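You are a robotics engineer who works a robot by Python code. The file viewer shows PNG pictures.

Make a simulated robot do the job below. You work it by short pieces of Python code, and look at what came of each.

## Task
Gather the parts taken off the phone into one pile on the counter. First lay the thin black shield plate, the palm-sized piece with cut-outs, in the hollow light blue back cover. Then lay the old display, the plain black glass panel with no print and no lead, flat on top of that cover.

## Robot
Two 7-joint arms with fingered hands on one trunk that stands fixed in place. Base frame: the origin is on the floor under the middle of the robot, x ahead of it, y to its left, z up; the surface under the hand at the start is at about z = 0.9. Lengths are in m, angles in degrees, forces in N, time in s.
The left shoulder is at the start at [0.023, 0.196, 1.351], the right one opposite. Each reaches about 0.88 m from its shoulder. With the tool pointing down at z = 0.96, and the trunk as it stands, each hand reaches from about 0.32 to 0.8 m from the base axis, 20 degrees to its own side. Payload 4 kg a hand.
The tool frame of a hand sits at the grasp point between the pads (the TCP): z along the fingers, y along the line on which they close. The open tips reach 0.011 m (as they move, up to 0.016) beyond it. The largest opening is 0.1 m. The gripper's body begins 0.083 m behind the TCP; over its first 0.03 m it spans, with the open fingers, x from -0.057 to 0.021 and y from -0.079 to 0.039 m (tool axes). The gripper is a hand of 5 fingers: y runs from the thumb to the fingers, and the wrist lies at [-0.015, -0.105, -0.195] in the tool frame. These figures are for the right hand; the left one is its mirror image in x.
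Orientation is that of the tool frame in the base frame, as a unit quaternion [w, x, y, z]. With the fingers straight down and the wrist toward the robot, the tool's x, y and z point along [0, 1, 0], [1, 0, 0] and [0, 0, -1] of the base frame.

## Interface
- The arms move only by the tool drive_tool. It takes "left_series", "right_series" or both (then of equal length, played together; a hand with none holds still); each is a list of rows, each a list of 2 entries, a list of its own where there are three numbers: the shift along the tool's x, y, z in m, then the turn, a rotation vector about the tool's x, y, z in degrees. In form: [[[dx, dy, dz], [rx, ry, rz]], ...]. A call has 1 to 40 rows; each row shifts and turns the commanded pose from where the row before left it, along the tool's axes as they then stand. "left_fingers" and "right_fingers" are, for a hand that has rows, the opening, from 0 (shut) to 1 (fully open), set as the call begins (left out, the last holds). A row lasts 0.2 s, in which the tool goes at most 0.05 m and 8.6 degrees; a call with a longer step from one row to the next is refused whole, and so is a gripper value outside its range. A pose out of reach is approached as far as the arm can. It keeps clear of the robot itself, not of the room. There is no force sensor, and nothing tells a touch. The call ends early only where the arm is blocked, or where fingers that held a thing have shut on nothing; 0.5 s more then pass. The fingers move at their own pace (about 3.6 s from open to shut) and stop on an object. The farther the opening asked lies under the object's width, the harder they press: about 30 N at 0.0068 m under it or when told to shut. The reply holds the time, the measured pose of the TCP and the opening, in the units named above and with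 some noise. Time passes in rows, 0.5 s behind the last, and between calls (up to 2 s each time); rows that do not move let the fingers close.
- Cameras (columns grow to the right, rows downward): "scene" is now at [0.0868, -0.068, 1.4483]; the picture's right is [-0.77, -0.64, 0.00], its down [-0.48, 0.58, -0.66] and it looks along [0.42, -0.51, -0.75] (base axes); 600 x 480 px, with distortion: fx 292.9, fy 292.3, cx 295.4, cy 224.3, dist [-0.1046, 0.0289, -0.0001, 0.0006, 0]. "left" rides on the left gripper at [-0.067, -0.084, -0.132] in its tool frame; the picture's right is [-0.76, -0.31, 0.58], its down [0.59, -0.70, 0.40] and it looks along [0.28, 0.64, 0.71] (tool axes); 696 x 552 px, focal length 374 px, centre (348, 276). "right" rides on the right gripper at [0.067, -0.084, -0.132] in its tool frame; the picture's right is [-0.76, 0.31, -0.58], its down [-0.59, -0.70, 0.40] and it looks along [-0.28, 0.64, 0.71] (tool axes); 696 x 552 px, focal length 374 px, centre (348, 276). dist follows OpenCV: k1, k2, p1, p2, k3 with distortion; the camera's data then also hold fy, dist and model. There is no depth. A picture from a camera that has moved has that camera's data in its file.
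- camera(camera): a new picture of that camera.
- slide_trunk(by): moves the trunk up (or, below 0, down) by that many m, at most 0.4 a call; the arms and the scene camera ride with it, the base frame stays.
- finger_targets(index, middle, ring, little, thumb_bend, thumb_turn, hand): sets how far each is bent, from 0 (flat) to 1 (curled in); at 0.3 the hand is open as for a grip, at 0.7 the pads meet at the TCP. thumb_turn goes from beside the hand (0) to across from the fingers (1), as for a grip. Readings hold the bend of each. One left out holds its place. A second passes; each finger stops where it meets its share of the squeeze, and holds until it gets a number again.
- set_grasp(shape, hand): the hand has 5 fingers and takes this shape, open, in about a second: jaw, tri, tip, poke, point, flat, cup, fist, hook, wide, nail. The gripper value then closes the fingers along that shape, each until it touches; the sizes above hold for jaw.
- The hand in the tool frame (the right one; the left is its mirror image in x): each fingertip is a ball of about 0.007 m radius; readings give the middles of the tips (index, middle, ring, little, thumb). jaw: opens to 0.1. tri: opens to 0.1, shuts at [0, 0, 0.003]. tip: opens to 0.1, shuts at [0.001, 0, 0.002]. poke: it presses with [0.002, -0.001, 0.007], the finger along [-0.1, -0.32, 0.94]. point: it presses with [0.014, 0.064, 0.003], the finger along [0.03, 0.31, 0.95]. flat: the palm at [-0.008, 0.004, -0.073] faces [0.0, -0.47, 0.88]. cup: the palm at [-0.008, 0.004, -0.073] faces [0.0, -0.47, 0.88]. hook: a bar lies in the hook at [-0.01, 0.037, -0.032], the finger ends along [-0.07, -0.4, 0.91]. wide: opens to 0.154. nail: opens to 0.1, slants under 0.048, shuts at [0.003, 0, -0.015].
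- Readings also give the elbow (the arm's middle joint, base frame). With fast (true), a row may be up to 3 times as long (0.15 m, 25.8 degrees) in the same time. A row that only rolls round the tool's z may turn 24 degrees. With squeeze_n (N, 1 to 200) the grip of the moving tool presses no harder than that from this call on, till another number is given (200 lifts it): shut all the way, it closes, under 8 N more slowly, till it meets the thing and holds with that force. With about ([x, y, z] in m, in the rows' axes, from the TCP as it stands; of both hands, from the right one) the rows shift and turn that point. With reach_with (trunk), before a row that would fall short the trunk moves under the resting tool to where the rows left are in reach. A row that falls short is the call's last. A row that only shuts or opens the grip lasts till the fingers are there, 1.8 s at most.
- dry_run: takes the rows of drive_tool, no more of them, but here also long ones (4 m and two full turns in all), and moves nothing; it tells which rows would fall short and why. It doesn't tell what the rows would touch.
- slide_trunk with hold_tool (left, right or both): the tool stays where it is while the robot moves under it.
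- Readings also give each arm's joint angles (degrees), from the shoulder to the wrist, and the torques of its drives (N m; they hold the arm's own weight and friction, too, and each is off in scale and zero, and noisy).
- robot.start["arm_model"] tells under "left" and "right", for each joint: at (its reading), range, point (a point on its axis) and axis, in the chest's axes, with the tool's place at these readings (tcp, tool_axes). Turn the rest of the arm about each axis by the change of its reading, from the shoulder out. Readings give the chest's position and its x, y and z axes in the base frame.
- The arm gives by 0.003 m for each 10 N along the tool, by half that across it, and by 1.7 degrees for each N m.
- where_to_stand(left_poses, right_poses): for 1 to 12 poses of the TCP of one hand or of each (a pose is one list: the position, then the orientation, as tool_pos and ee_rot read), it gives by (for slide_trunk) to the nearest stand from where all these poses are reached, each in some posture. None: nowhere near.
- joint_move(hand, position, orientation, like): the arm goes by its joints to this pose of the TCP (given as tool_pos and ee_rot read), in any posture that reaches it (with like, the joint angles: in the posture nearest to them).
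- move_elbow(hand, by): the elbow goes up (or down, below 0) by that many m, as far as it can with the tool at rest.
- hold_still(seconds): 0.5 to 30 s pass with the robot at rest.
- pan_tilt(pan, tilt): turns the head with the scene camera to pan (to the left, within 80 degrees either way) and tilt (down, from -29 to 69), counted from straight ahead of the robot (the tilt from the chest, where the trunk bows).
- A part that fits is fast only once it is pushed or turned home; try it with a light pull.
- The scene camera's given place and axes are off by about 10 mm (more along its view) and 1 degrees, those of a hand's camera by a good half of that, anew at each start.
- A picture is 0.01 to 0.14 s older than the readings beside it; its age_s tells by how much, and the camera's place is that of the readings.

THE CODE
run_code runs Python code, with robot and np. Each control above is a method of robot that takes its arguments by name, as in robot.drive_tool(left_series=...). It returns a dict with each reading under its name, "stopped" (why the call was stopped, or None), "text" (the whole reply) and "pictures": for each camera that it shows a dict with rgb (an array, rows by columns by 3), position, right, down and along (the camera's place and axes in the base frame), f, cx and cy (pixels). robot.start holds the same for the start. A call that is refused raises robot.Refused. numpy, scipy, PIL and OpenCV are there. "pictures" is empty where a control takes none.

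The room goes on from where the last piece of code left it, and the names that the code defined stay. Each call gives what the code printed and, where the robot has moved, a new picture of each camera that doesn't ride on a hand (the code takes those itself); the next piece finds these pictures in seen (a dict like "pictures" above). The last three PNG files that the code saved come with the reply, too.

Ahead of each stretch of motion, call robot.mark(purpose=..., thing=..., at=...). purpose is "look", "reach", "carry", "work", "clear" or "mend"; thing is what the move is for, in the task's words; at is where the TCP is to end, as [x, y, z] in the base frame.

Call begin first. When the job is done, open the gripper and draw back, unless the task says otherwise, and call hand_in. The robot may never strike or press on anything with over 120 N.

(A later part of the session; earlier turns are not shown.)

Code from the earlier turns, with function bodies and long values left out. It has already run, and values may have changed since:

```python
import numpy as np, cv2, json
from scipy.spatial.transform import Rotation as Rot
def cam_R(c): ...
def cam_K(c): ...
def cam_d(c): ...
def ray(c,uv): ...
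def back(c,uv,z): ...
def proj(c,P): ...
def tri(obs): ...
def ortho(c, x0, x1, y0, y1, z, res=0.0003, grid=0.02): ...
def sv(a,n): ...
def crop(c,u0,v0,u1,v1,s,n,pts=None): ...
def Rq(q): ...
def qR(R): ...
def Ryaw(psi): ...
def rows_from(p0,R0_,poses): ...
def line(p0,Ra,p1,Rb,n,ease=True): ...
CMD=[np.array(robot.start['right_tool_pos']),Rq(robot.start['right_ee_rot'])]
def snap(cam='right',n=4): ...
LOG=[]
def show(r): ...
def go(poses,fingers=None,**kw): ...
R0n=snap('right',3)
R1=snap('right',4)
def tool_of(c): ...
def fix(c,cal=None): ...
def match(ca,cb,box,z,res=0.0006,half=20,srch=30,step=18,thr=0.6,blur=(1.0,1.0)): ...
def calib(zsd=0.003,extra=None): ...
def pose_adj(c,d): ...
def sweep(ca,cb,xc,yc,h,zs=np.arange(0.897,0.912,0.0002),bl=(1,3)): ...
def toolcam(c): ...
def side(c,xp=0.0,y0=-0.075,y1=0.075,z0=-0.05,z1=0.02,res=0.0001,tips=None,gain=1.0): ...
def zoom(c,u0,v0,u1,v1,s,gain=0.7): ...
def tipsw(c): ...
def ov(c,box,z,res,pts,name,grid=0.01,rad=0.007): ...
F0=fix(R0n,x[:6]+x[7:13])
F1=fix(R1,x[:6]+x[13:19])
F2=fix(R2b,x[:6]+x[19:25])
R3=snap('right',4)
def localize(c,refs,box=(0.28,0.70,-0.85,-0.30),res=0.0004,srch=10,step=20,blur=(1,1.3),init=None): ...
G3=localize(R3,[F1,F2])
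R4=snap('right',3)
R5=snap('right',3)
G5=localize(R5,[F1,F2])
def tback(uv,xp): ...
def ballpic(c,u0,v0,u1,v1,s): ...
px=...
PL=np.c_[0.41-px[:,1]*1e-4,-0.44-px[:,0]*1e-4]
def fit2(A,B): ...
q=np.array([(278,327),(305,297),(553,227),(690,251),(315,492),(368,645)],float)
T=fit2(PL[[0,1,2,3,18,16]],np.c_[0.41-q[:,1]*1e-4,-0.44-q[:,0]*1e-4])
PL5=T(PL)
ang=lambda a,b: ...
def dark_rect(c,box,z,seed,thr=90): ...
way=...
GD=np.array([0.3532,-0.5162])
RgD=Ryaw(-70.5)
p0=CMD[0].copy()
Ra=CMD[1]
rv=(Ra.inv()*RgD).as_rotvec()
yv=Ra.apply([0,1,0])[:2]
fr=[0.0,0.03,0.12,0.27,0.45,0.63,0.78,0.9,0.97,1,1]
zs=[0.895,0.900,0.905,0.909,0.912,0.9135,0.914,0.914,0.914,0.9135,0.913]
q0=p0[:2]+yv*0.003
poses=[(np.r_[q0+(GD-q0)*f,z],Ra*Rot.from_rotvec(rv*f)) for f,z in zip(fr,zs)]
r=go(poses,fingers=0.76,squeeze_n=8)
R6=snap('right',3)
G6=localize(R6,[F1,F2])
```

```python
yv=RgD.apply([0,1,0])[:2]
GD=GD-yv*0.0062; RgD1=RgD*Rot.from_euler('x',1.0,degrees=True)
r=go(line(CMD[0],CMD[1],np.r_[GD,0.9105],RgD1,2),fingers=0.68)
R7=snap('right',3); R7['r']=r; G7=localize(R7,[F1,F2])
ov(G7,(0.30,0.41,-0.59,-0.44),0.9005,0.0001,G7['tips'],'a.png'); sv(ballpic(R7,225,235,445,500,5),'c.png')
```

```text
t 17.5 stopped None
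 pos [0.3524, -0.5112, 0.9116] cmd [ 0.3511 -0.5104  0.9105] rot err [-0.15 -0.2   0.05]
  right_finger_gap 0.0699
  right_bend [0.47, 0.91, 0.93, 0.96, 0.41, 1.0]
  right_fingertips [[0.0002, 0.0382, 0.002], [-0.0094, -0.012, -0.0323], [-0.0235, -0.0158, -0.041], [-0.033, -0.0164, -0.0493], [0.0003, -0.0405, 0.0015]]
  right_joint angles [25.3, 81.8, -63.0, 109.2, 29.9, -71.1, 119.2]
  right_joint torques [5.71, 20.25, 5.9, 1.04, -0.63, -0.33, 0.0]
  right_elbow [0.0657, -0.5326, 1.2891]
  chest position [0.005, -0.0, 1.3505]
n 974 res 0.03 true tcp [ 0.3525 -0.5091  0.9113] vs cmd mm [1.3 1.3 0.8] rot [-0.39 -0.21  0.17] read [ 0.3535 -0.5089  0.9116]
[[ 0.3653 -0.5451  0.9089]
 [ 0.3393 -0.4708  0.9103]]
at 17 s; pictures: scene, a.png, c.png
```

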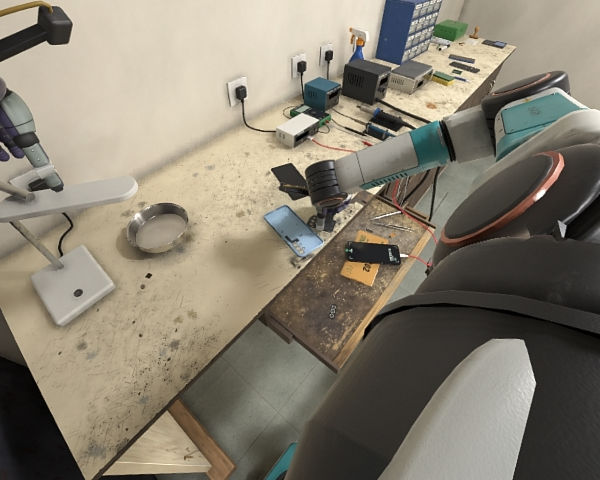

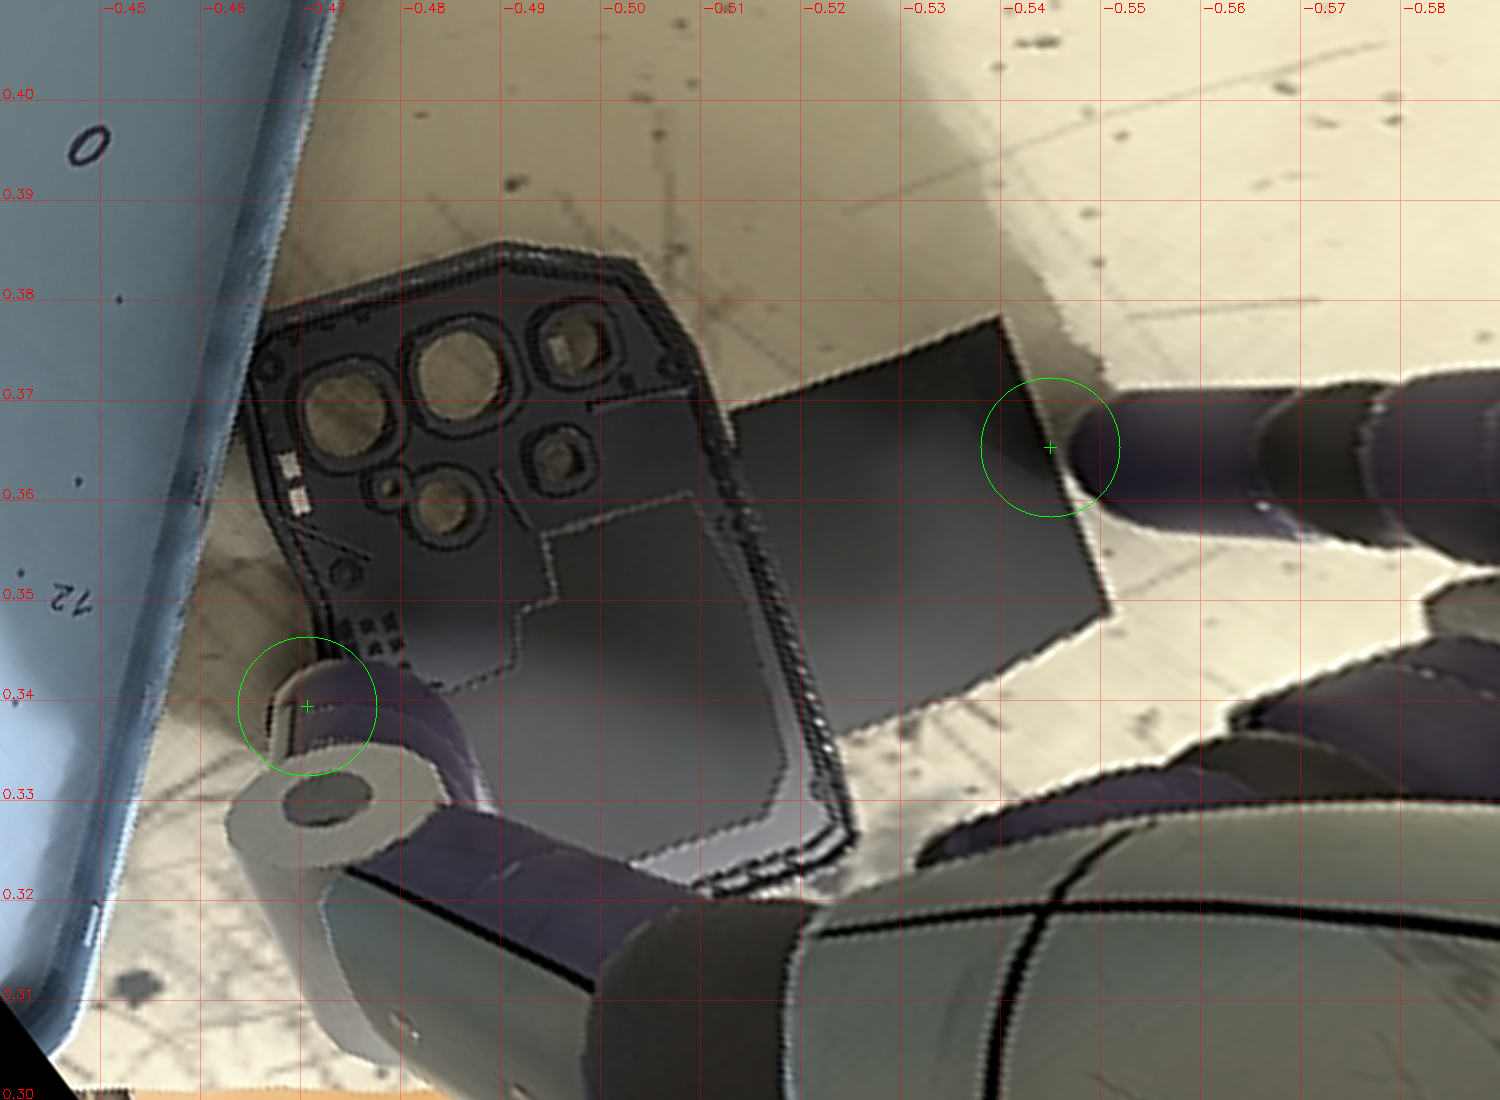

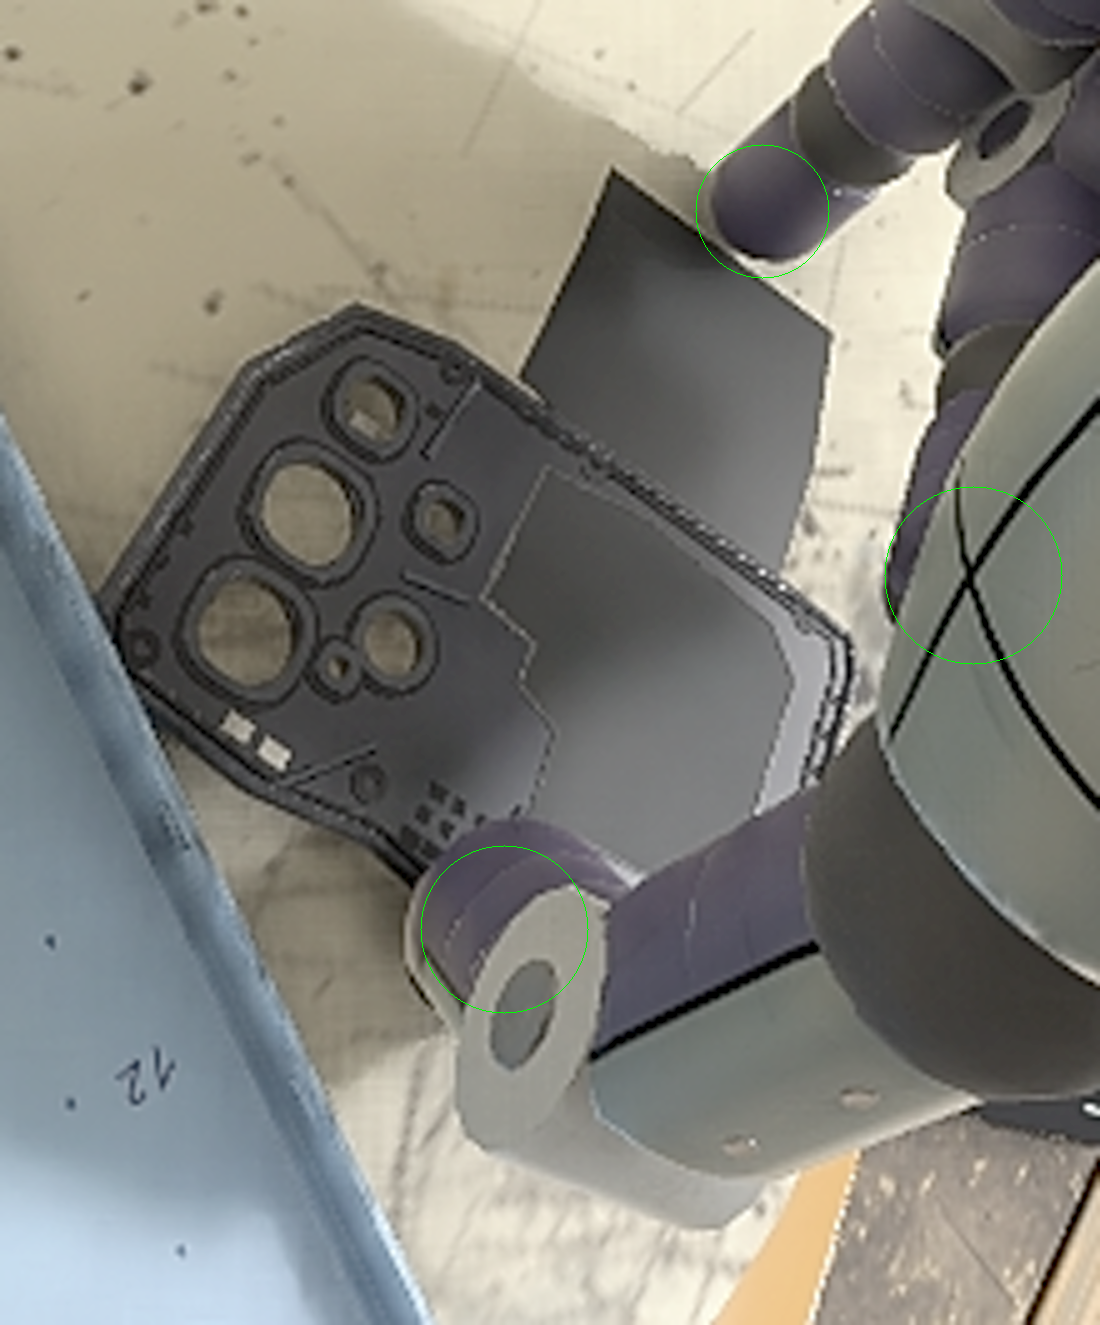

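```python
GD=GD+yv*0.0005; RgD1=RgD*Rot.from_euler('x',0.6,degrees=True)
r=go(line(CMD[0],CMD[1],np.r_[GD,0.9055],RgD1,2))
R8=snap('right',3); R8['r']=r; G8=localize(R8,[F1,F2])
r=go(line(CMD[0],CMD[1],np.r_[GD,0.8995],RgD1,2,False),fingers=0.60)
R9=snap('right',3); R9['r']=r; G9=localize(R9,[F1,F2])
ov(G9,(0.30,0.41,-0.59,-0.44),0.9005,0.0001,G9['tips'],'a.png'); sv(np.concatenate([ballpic(c,235,235,425,490,4) for c in (R8,R9)],1),'c.png')
```

```text
t 18.4 stopped None
 pos [0.3514, -0.5101, 0.9084] cmd [ 0.3513 -0.5108  0.9055] rot err [ 0.34 -0.07  0.05]
  right_finger_gap 0.0686
  right_bend [0.46, 0.91, 0.94, 0.96, 0.39, 1.0]
  right_fingertips [[-0.0007, 0.04, -0.0001], [-0.0079, -0.0116, -0.0323], [-0.0239, -0.0168, -0.0413], [-0.033, -0.0164, -0.0493], [0.001, -0.0417, -0.0008]]
  right_joint angles [25.0, 81.6, -63.1, 108.7, 29.8, -70.6, 119.2]
  right_joint torques [4.27, 19.06, 4.35, 0.61, -0.35, -0.42, -0.13]
  right_elbow [0.0681, -0.5311, 1.2899]
  chest position [0.0047, 0.0004, 1.3506]
n 952 res 0.03 true tcp [ 0.3522 -0.5095  0.9085] vs cmd mm [0.9 1.3 3. ] rot [ 0.16 -0.15  0.23] read [ 0.3518 -0.5095  0.9083]
[[ 0.3647 -0.5475  0.9081]
 [ 0.3394 -0.4699  0.9099]]
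t 19.3 stopped None
 pos [0.3511, -0.5098, 0.9041] cmd [ 0.3513 -0.5108  0.8995] rot err [ 0.47 -0.16  0.16]
  right_finger_gap 0.0627
  right_bend [0.59, 0.95, 0.96, 1.0, 0.44, 1.0]
  right_fingertips [[0.0008, 0.0266, -0.0049], [-0.0074, -0.015, -0.0391], [-0.0243, -0.0183, -0.0465], [-0.0331, -0.0167, -0.0547], [-0.0002, -0.0322, -0.0041]]
  right_joint angles [24.8, 81.2, -63.1, 108.2, 29.6, -70.3, 119.3]
  right_joint torques [3.34, 18.67, 3.4, -0.3, -0.68, -0.42, 0.03]
  right_elbow [0.0642, -0.5322, 1.2859]
  chest position [0.0034, -0.0005, 1.351]
n 928 res 0.02 true tcp [ 0.3519 -0.5085  0.9047] vs cmd mm [0.6 2.3 5.2] rot [ 0.33 -0.11  0.2 ] read [ 0.3515 -0.5079  0.9051]
[[ 0.3615 -0.5334  0.9092]
 [ 0.3411 -0.4783  0.9093]]
at 19 s; pictures: scene, a.png, c.png
```

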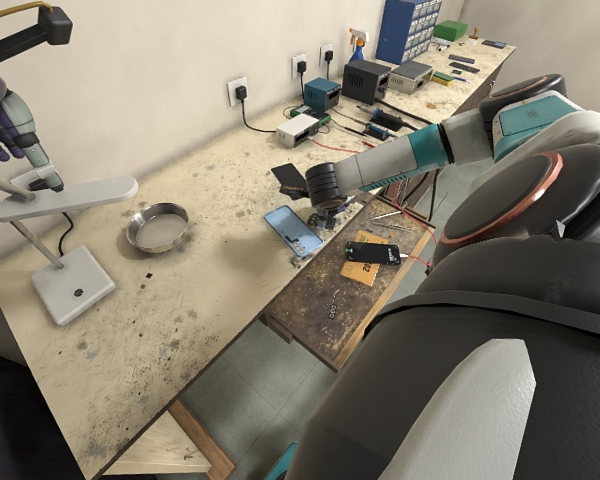

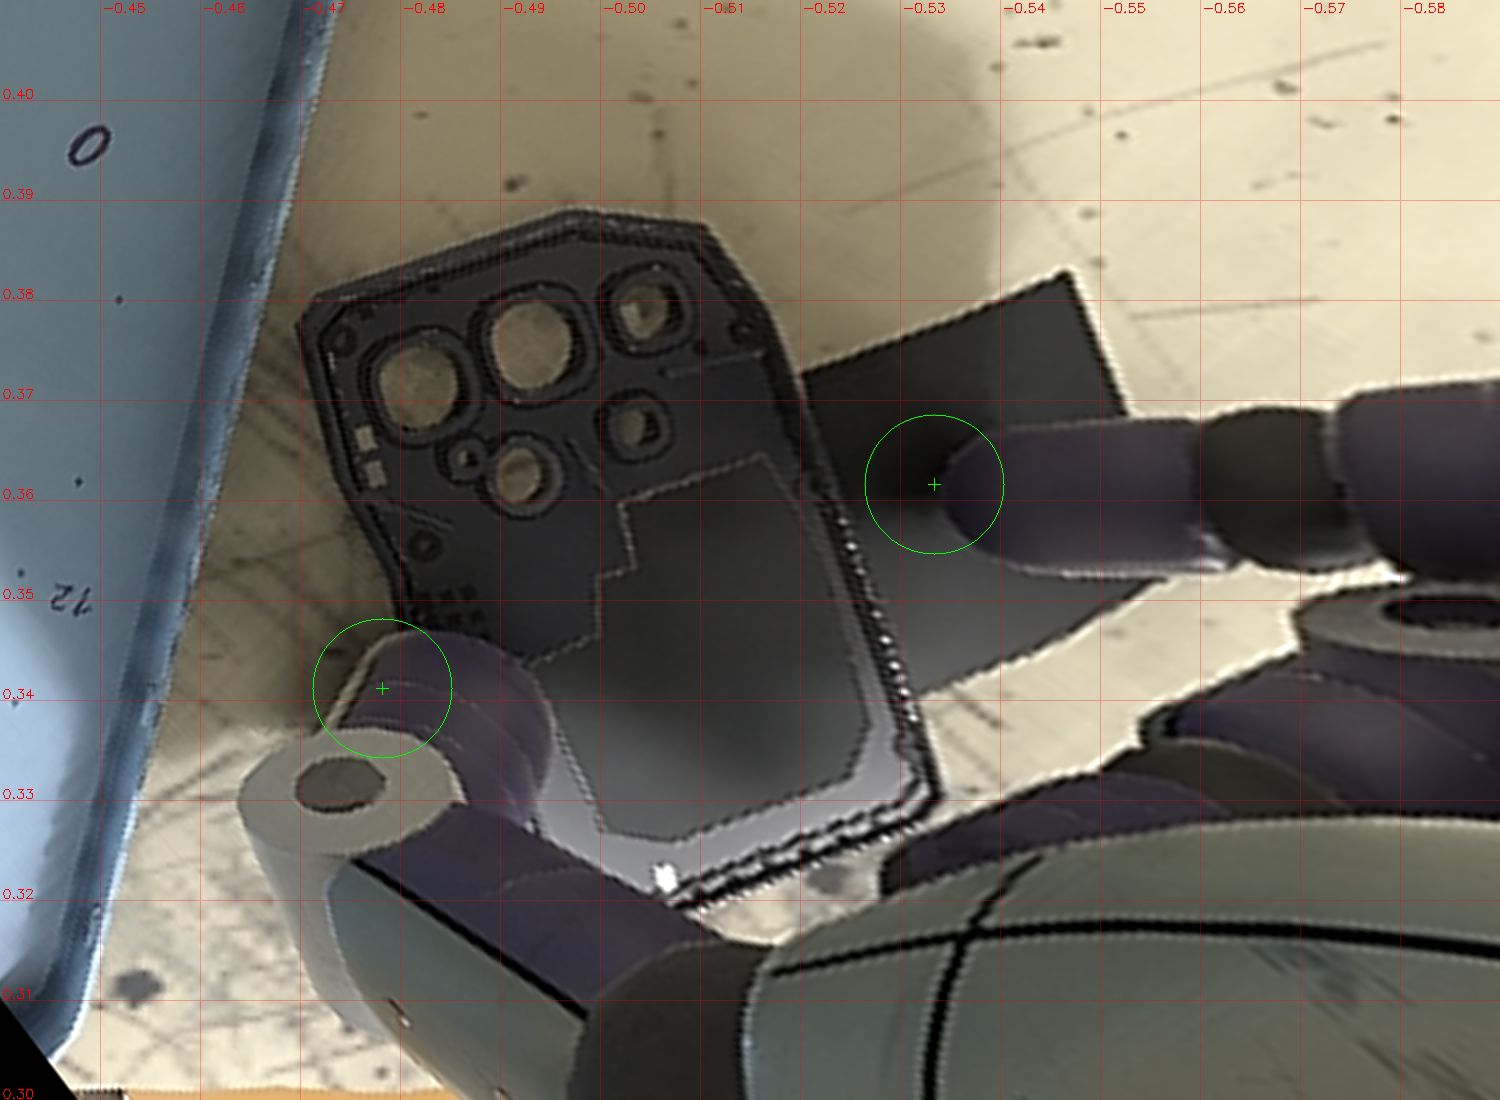

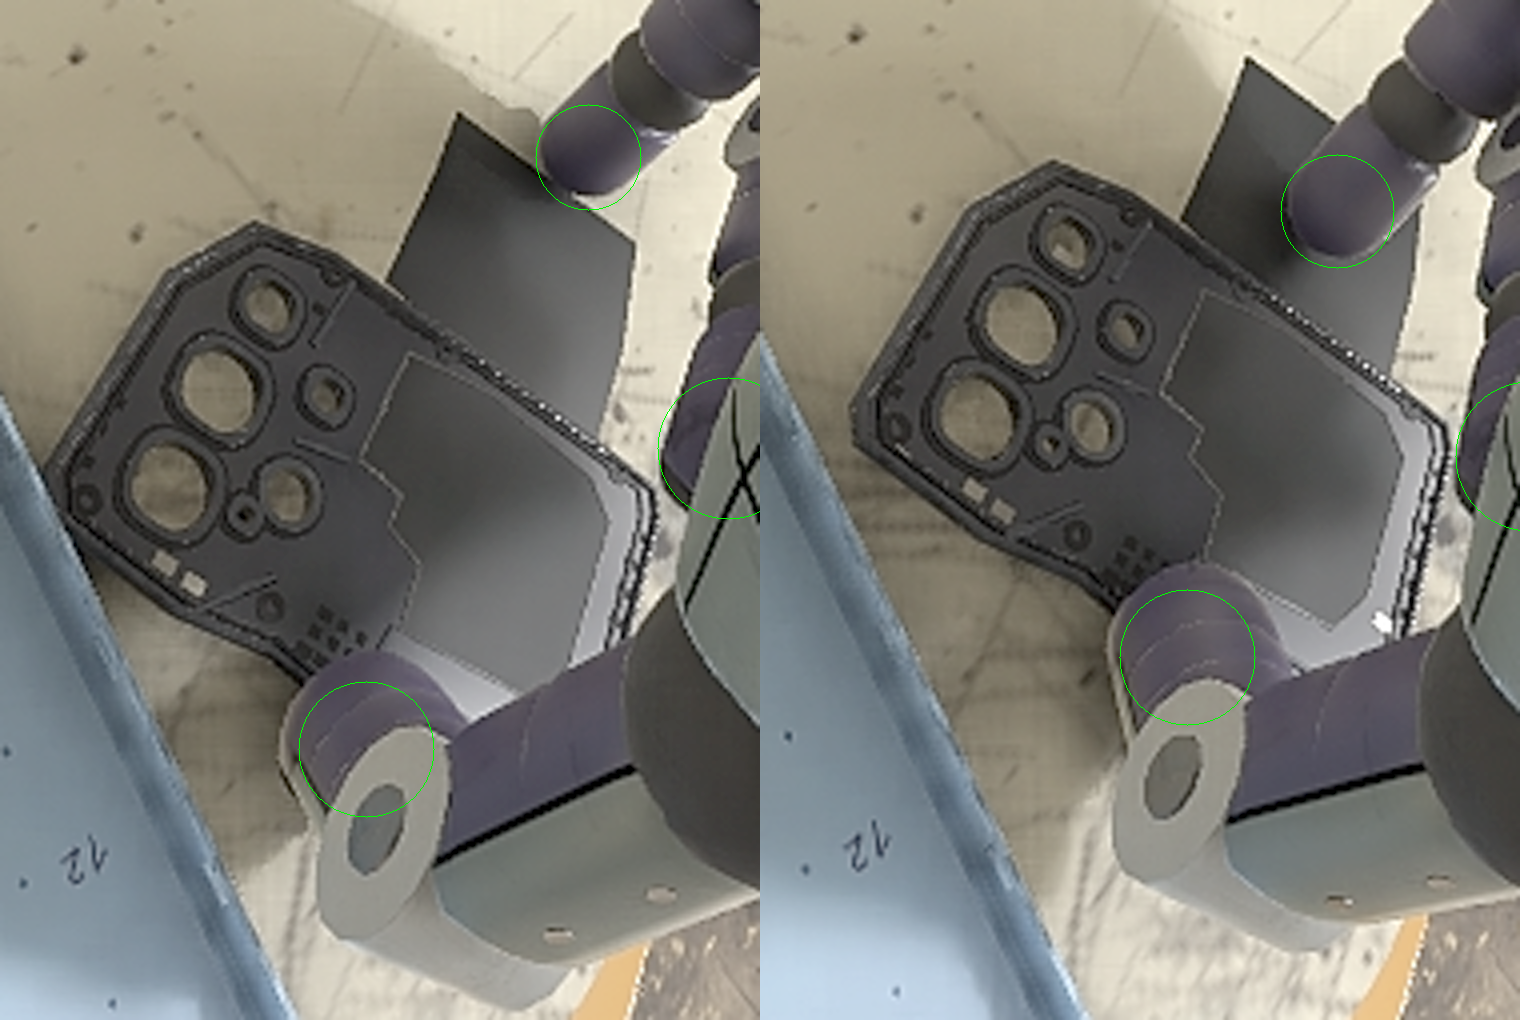

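```python
GD=GD+yv*0.001
r=go([(np.r_[GD,z],RgD1) for z in (0.8980,0.8953,0.8930)],fingers=0.46)
R10=snap('right',3); R10['r']=r; G10=localize(R10,[F1,F2])
ov(G10,(0.30,0.41,-0.59,-0.44),0.9005,0.0001,G10['tips'],'a.png'); sv(np.concatenate([ballpic(c,235,235,425,490,4) for c in (R9,R10)],1),'c.png')
```

```text
t 20.4 stopped None
 pos [0.3527, -0.5106, 0.9034] cmd [ 0.3516 -0.5118  0.893 ] rot err [0.1  0.   0.16]
  right_finger_gap 0.0627
  right_bend [0.6, 1.0, 1.0, 1.0, 0.46, 1.0]
  right_fingertips [[0.0008, 0.0266, -0.0049], [-0.0077, -0.0159, -0.0487], [-0.0236, -0.0204, -0.0536], [-0.0316, -0.0166, -0.063], [-0.0002, -0.0288, -0.0058]]
  right_joint angles [24.7, 80.8, -63.1, 107.7, 29.1, -70.3, 119.4]
  right_joint torques [1.58, 14.37, 0.56, -0.87, 0.2, 0.19, -0.07]
  right_elbow [0.0685, -0.5321, 1.282]
  chest position [0.0026, 0.0013, 1.3507]
n 926 res 0.03 true tcp [ 0.3527 -0.5087  0.9038] vs cmd mm [ 1.1  3.  10.8] rot [-0.08  0.04  0.21] read [ 0.3525 -0.5082  0.9049]
[[ 0.3623 -0.5336  0.9085]
 [ 0.343  -0.4817  0.9099]]
at 20 s; pictures: scene, a.png, c.png
```

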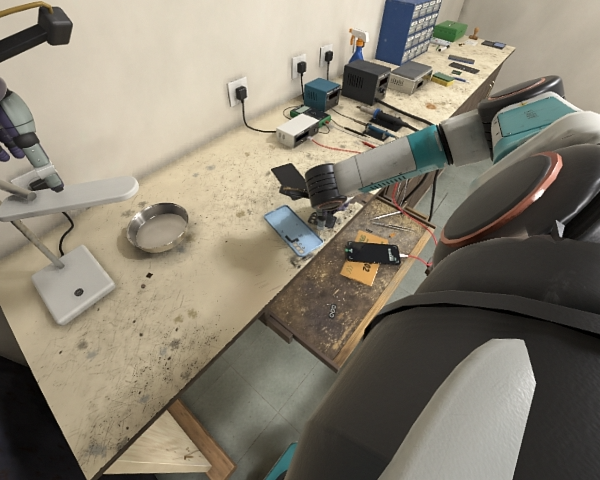

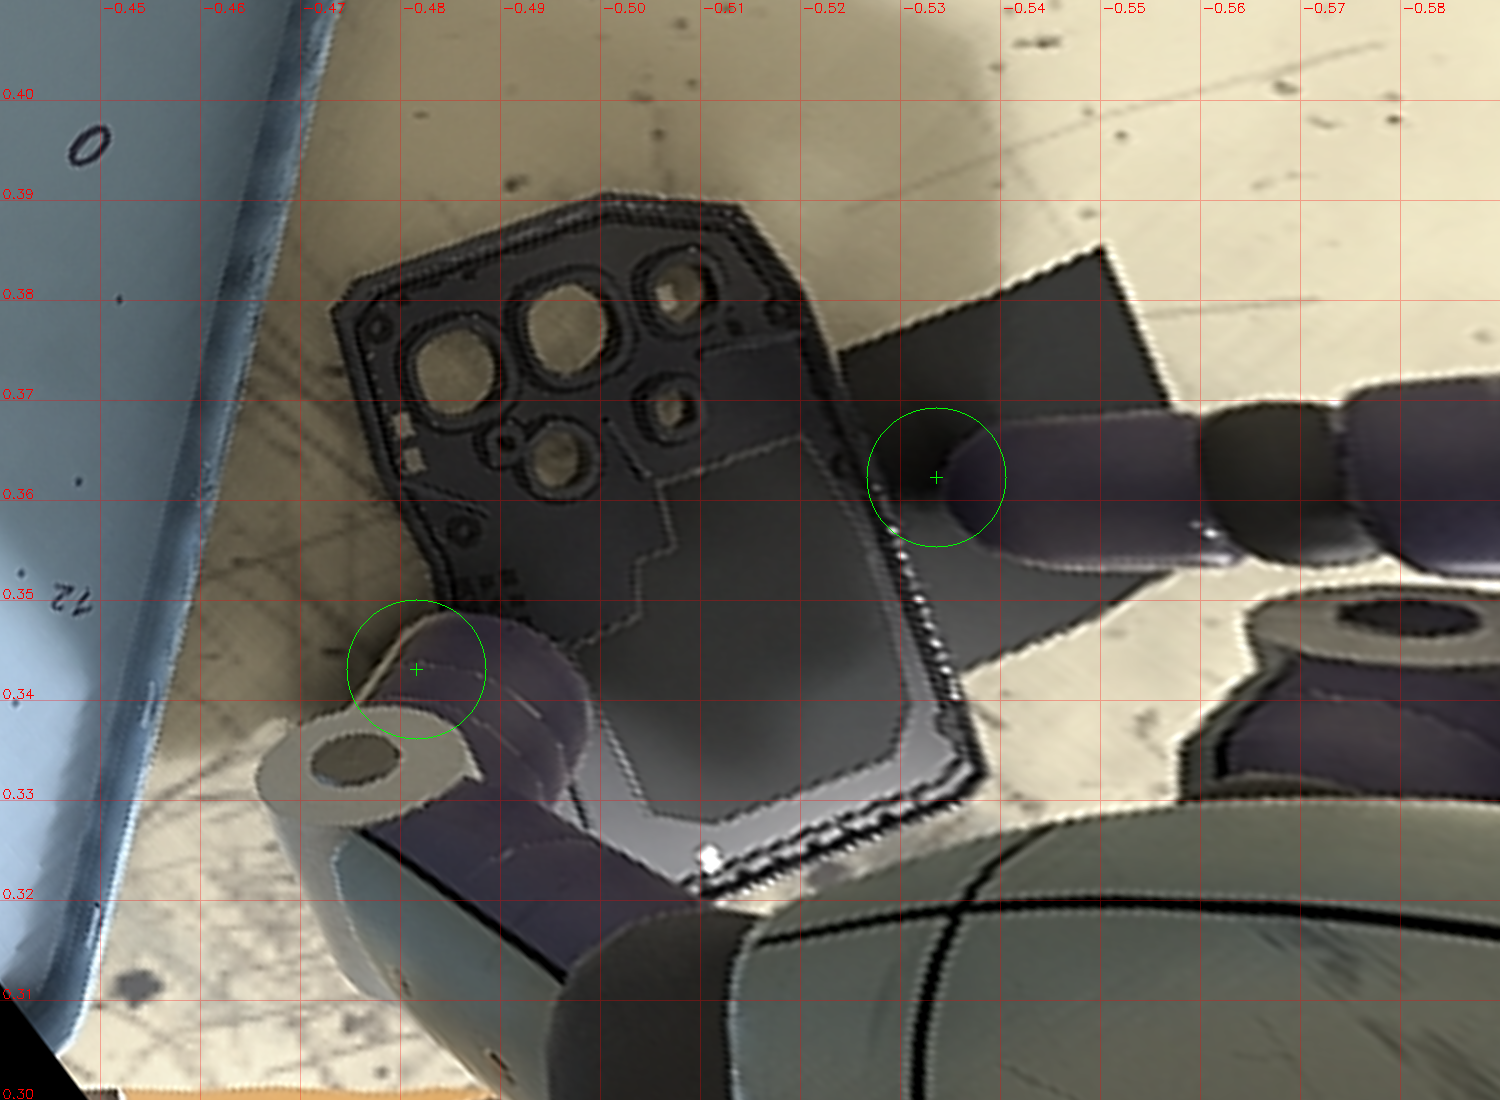

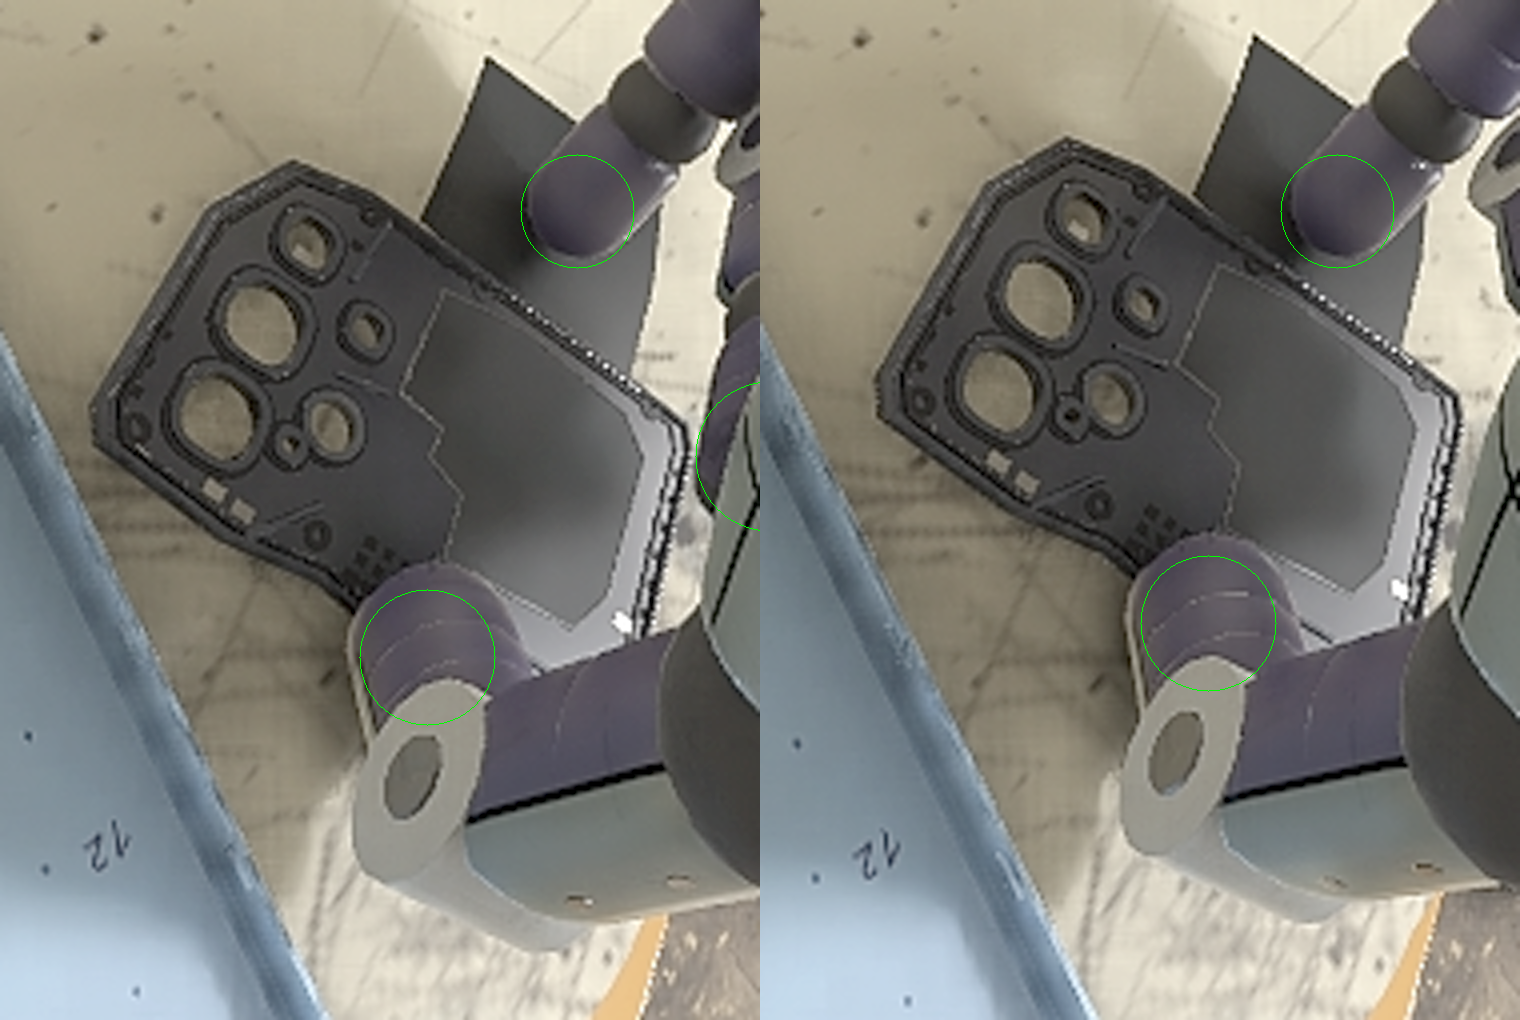

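```python
r=go([(np.r_[GD,z],RgD1) for z in (0.8985,0.9022,0.9022)])
R11=snap('right',3); R11['r']=r; G11=localize(R11,[F1,F2])
ov(G11,(0.30,0.41,-0.59,-0.44),0.9005,0.0001,G11['tips'],'a.png'); sv(np.concatenate([ballpic(c,235,235,425,490,4) for c in (R10,R11)],1),'c.png')
```

```text
t 21.1 stopped None
 pos [0.3524, -0.5115, 0.9048] cmd [ 0.3516 -0.5118  0.9022] rot err [ 0.36 -0.18  0.16]
  right_finger_gap 0.0633
  right_bend [0.6, 1.0, 1.0, 1.0, 0.46, 1.0]
  right_fingertips [[0.0008, 0.0266, -0.0049], [-0.0077, -0.0159, -0.0487], [-0.0232, -0.0184, -0.0546], [-0.0316, -0.0166, -0.063], [0.0013, -0.0288, -0.0045]]
  right_joint angles [24.7, 81.2, -63.0, 108.1, 29.5, -70.3, 119.2]
  right_joint torques [4.17, 19.96, 4.65, 0.48, -0.56, -0.3, 0.01]
  right_elbow [0.0687, -0.5278, 1.2828]
  chest position [0.0037, 0.0001, 1.351]
n 922 res 0.03 true tcp [ 0.3521 -0.5109  0.9044] vs cmd mm [0.5 0.9 2.2] rot [ 0.11 -0.22  0.2 ] read [ 0.3524 -0.5107  0.9046]
[[ 0.3617 -0.5358  0.909 ]
 [ 0.3439 -0.4833  0.9093]]
at 21 s; pictures: scene, a.png, c.png
```

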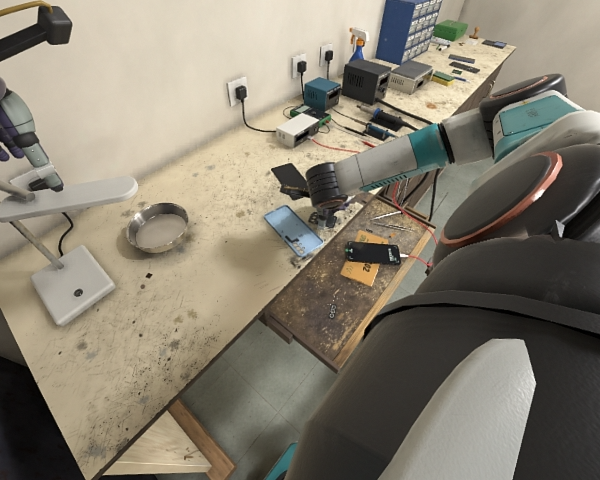

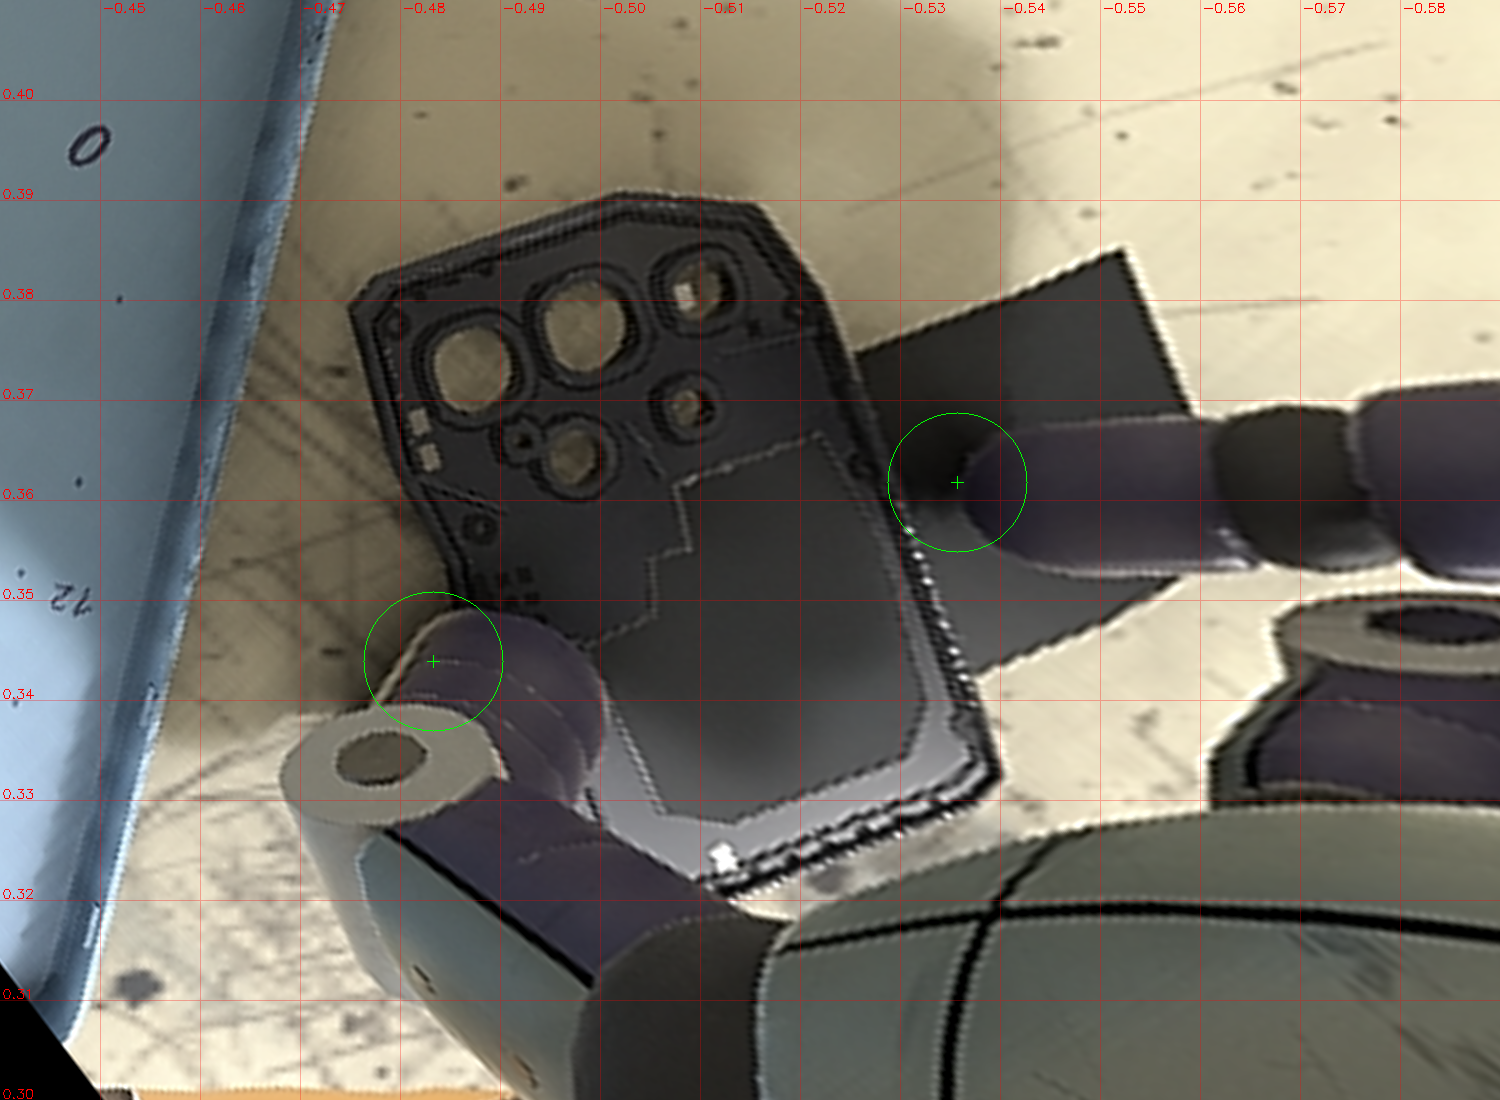

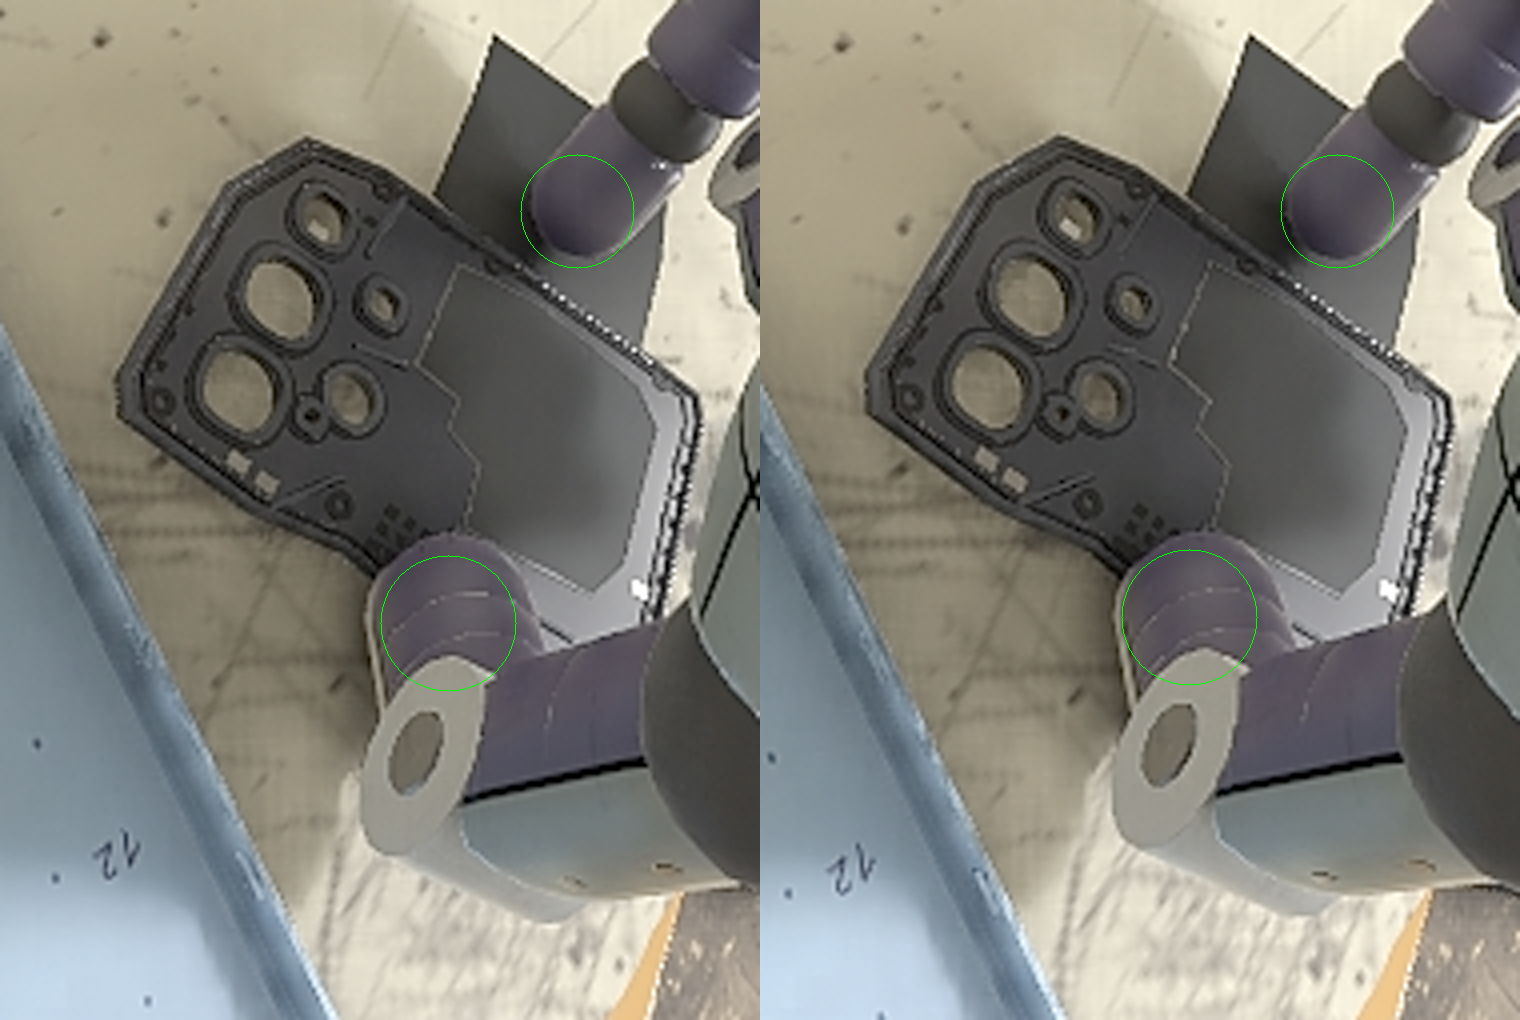

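```python
robot.mark(purpose='carry',thing='shield plate',at=[0.40,-0.43,0.906])
r=go([(np.r_[GD,z],RgD1) for z in (0.9055,0.910,0.915)])
R12=snap('right',3); R12['r']=r; G12=localize(R12,[F1,F2])
ov(G12,(0.30,0.41,-0.59,-0.44),0.9005,0.0001,G12['tips'],'a.png'); sv(np.concatenate([ballpic(c,235,235,425,490,4) for c in (R11,R12)],1),'c.png')
```

```text
t 22.3 stopped stopped in row 3 (right hand): the held thing left the tool; the commanded pose is now the measured one
 pos [0.3532, -0.5134, 0.9164] cmd [ 0.3516 -0.5118  0.915 ] rot err [ 0.14 -0.22 -0.08]
  right_finger_gap 0.0494
  right_bend [0.59, 0.91, 0.94, 0.96, 0.4, 1.0]
  right_fingertips [[0.0013, 0.0307, -0.0127], [-0.0098, -0.0126, -0.0322], [-0.0243, -0.0174, -0.0412], [-0.0331, -0.0158, -0.0499], [0.0011, -0.0337, -0.011]]
  right_joint angles [25.1, 82.4, -62.3, 109.4, 30.4, -71.2, 118.6]
  right_joint torques [5.7, 20.51, 6.03, 1.2, -0.57, -0.27, -0.01]
  right_elbow [0.0671, -0.5333, 1.2906]
  chest position [0.0039, -0.0002, 1.3511]
n 982 res 0.03 true tcp [ 0.3532 -0.5114  0.9162] vs cmd mm [1.5 0.4 1.2] rot [-0.03 -0.23  0.17] read [ 0.3527 -0.5122  0.917 ]
[[ 0.3646 -0.54    0.9286]
 [ 0.3431 -0.4793  0.9275]]
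at 22 s; pictures: scene, a.png, c.png
```

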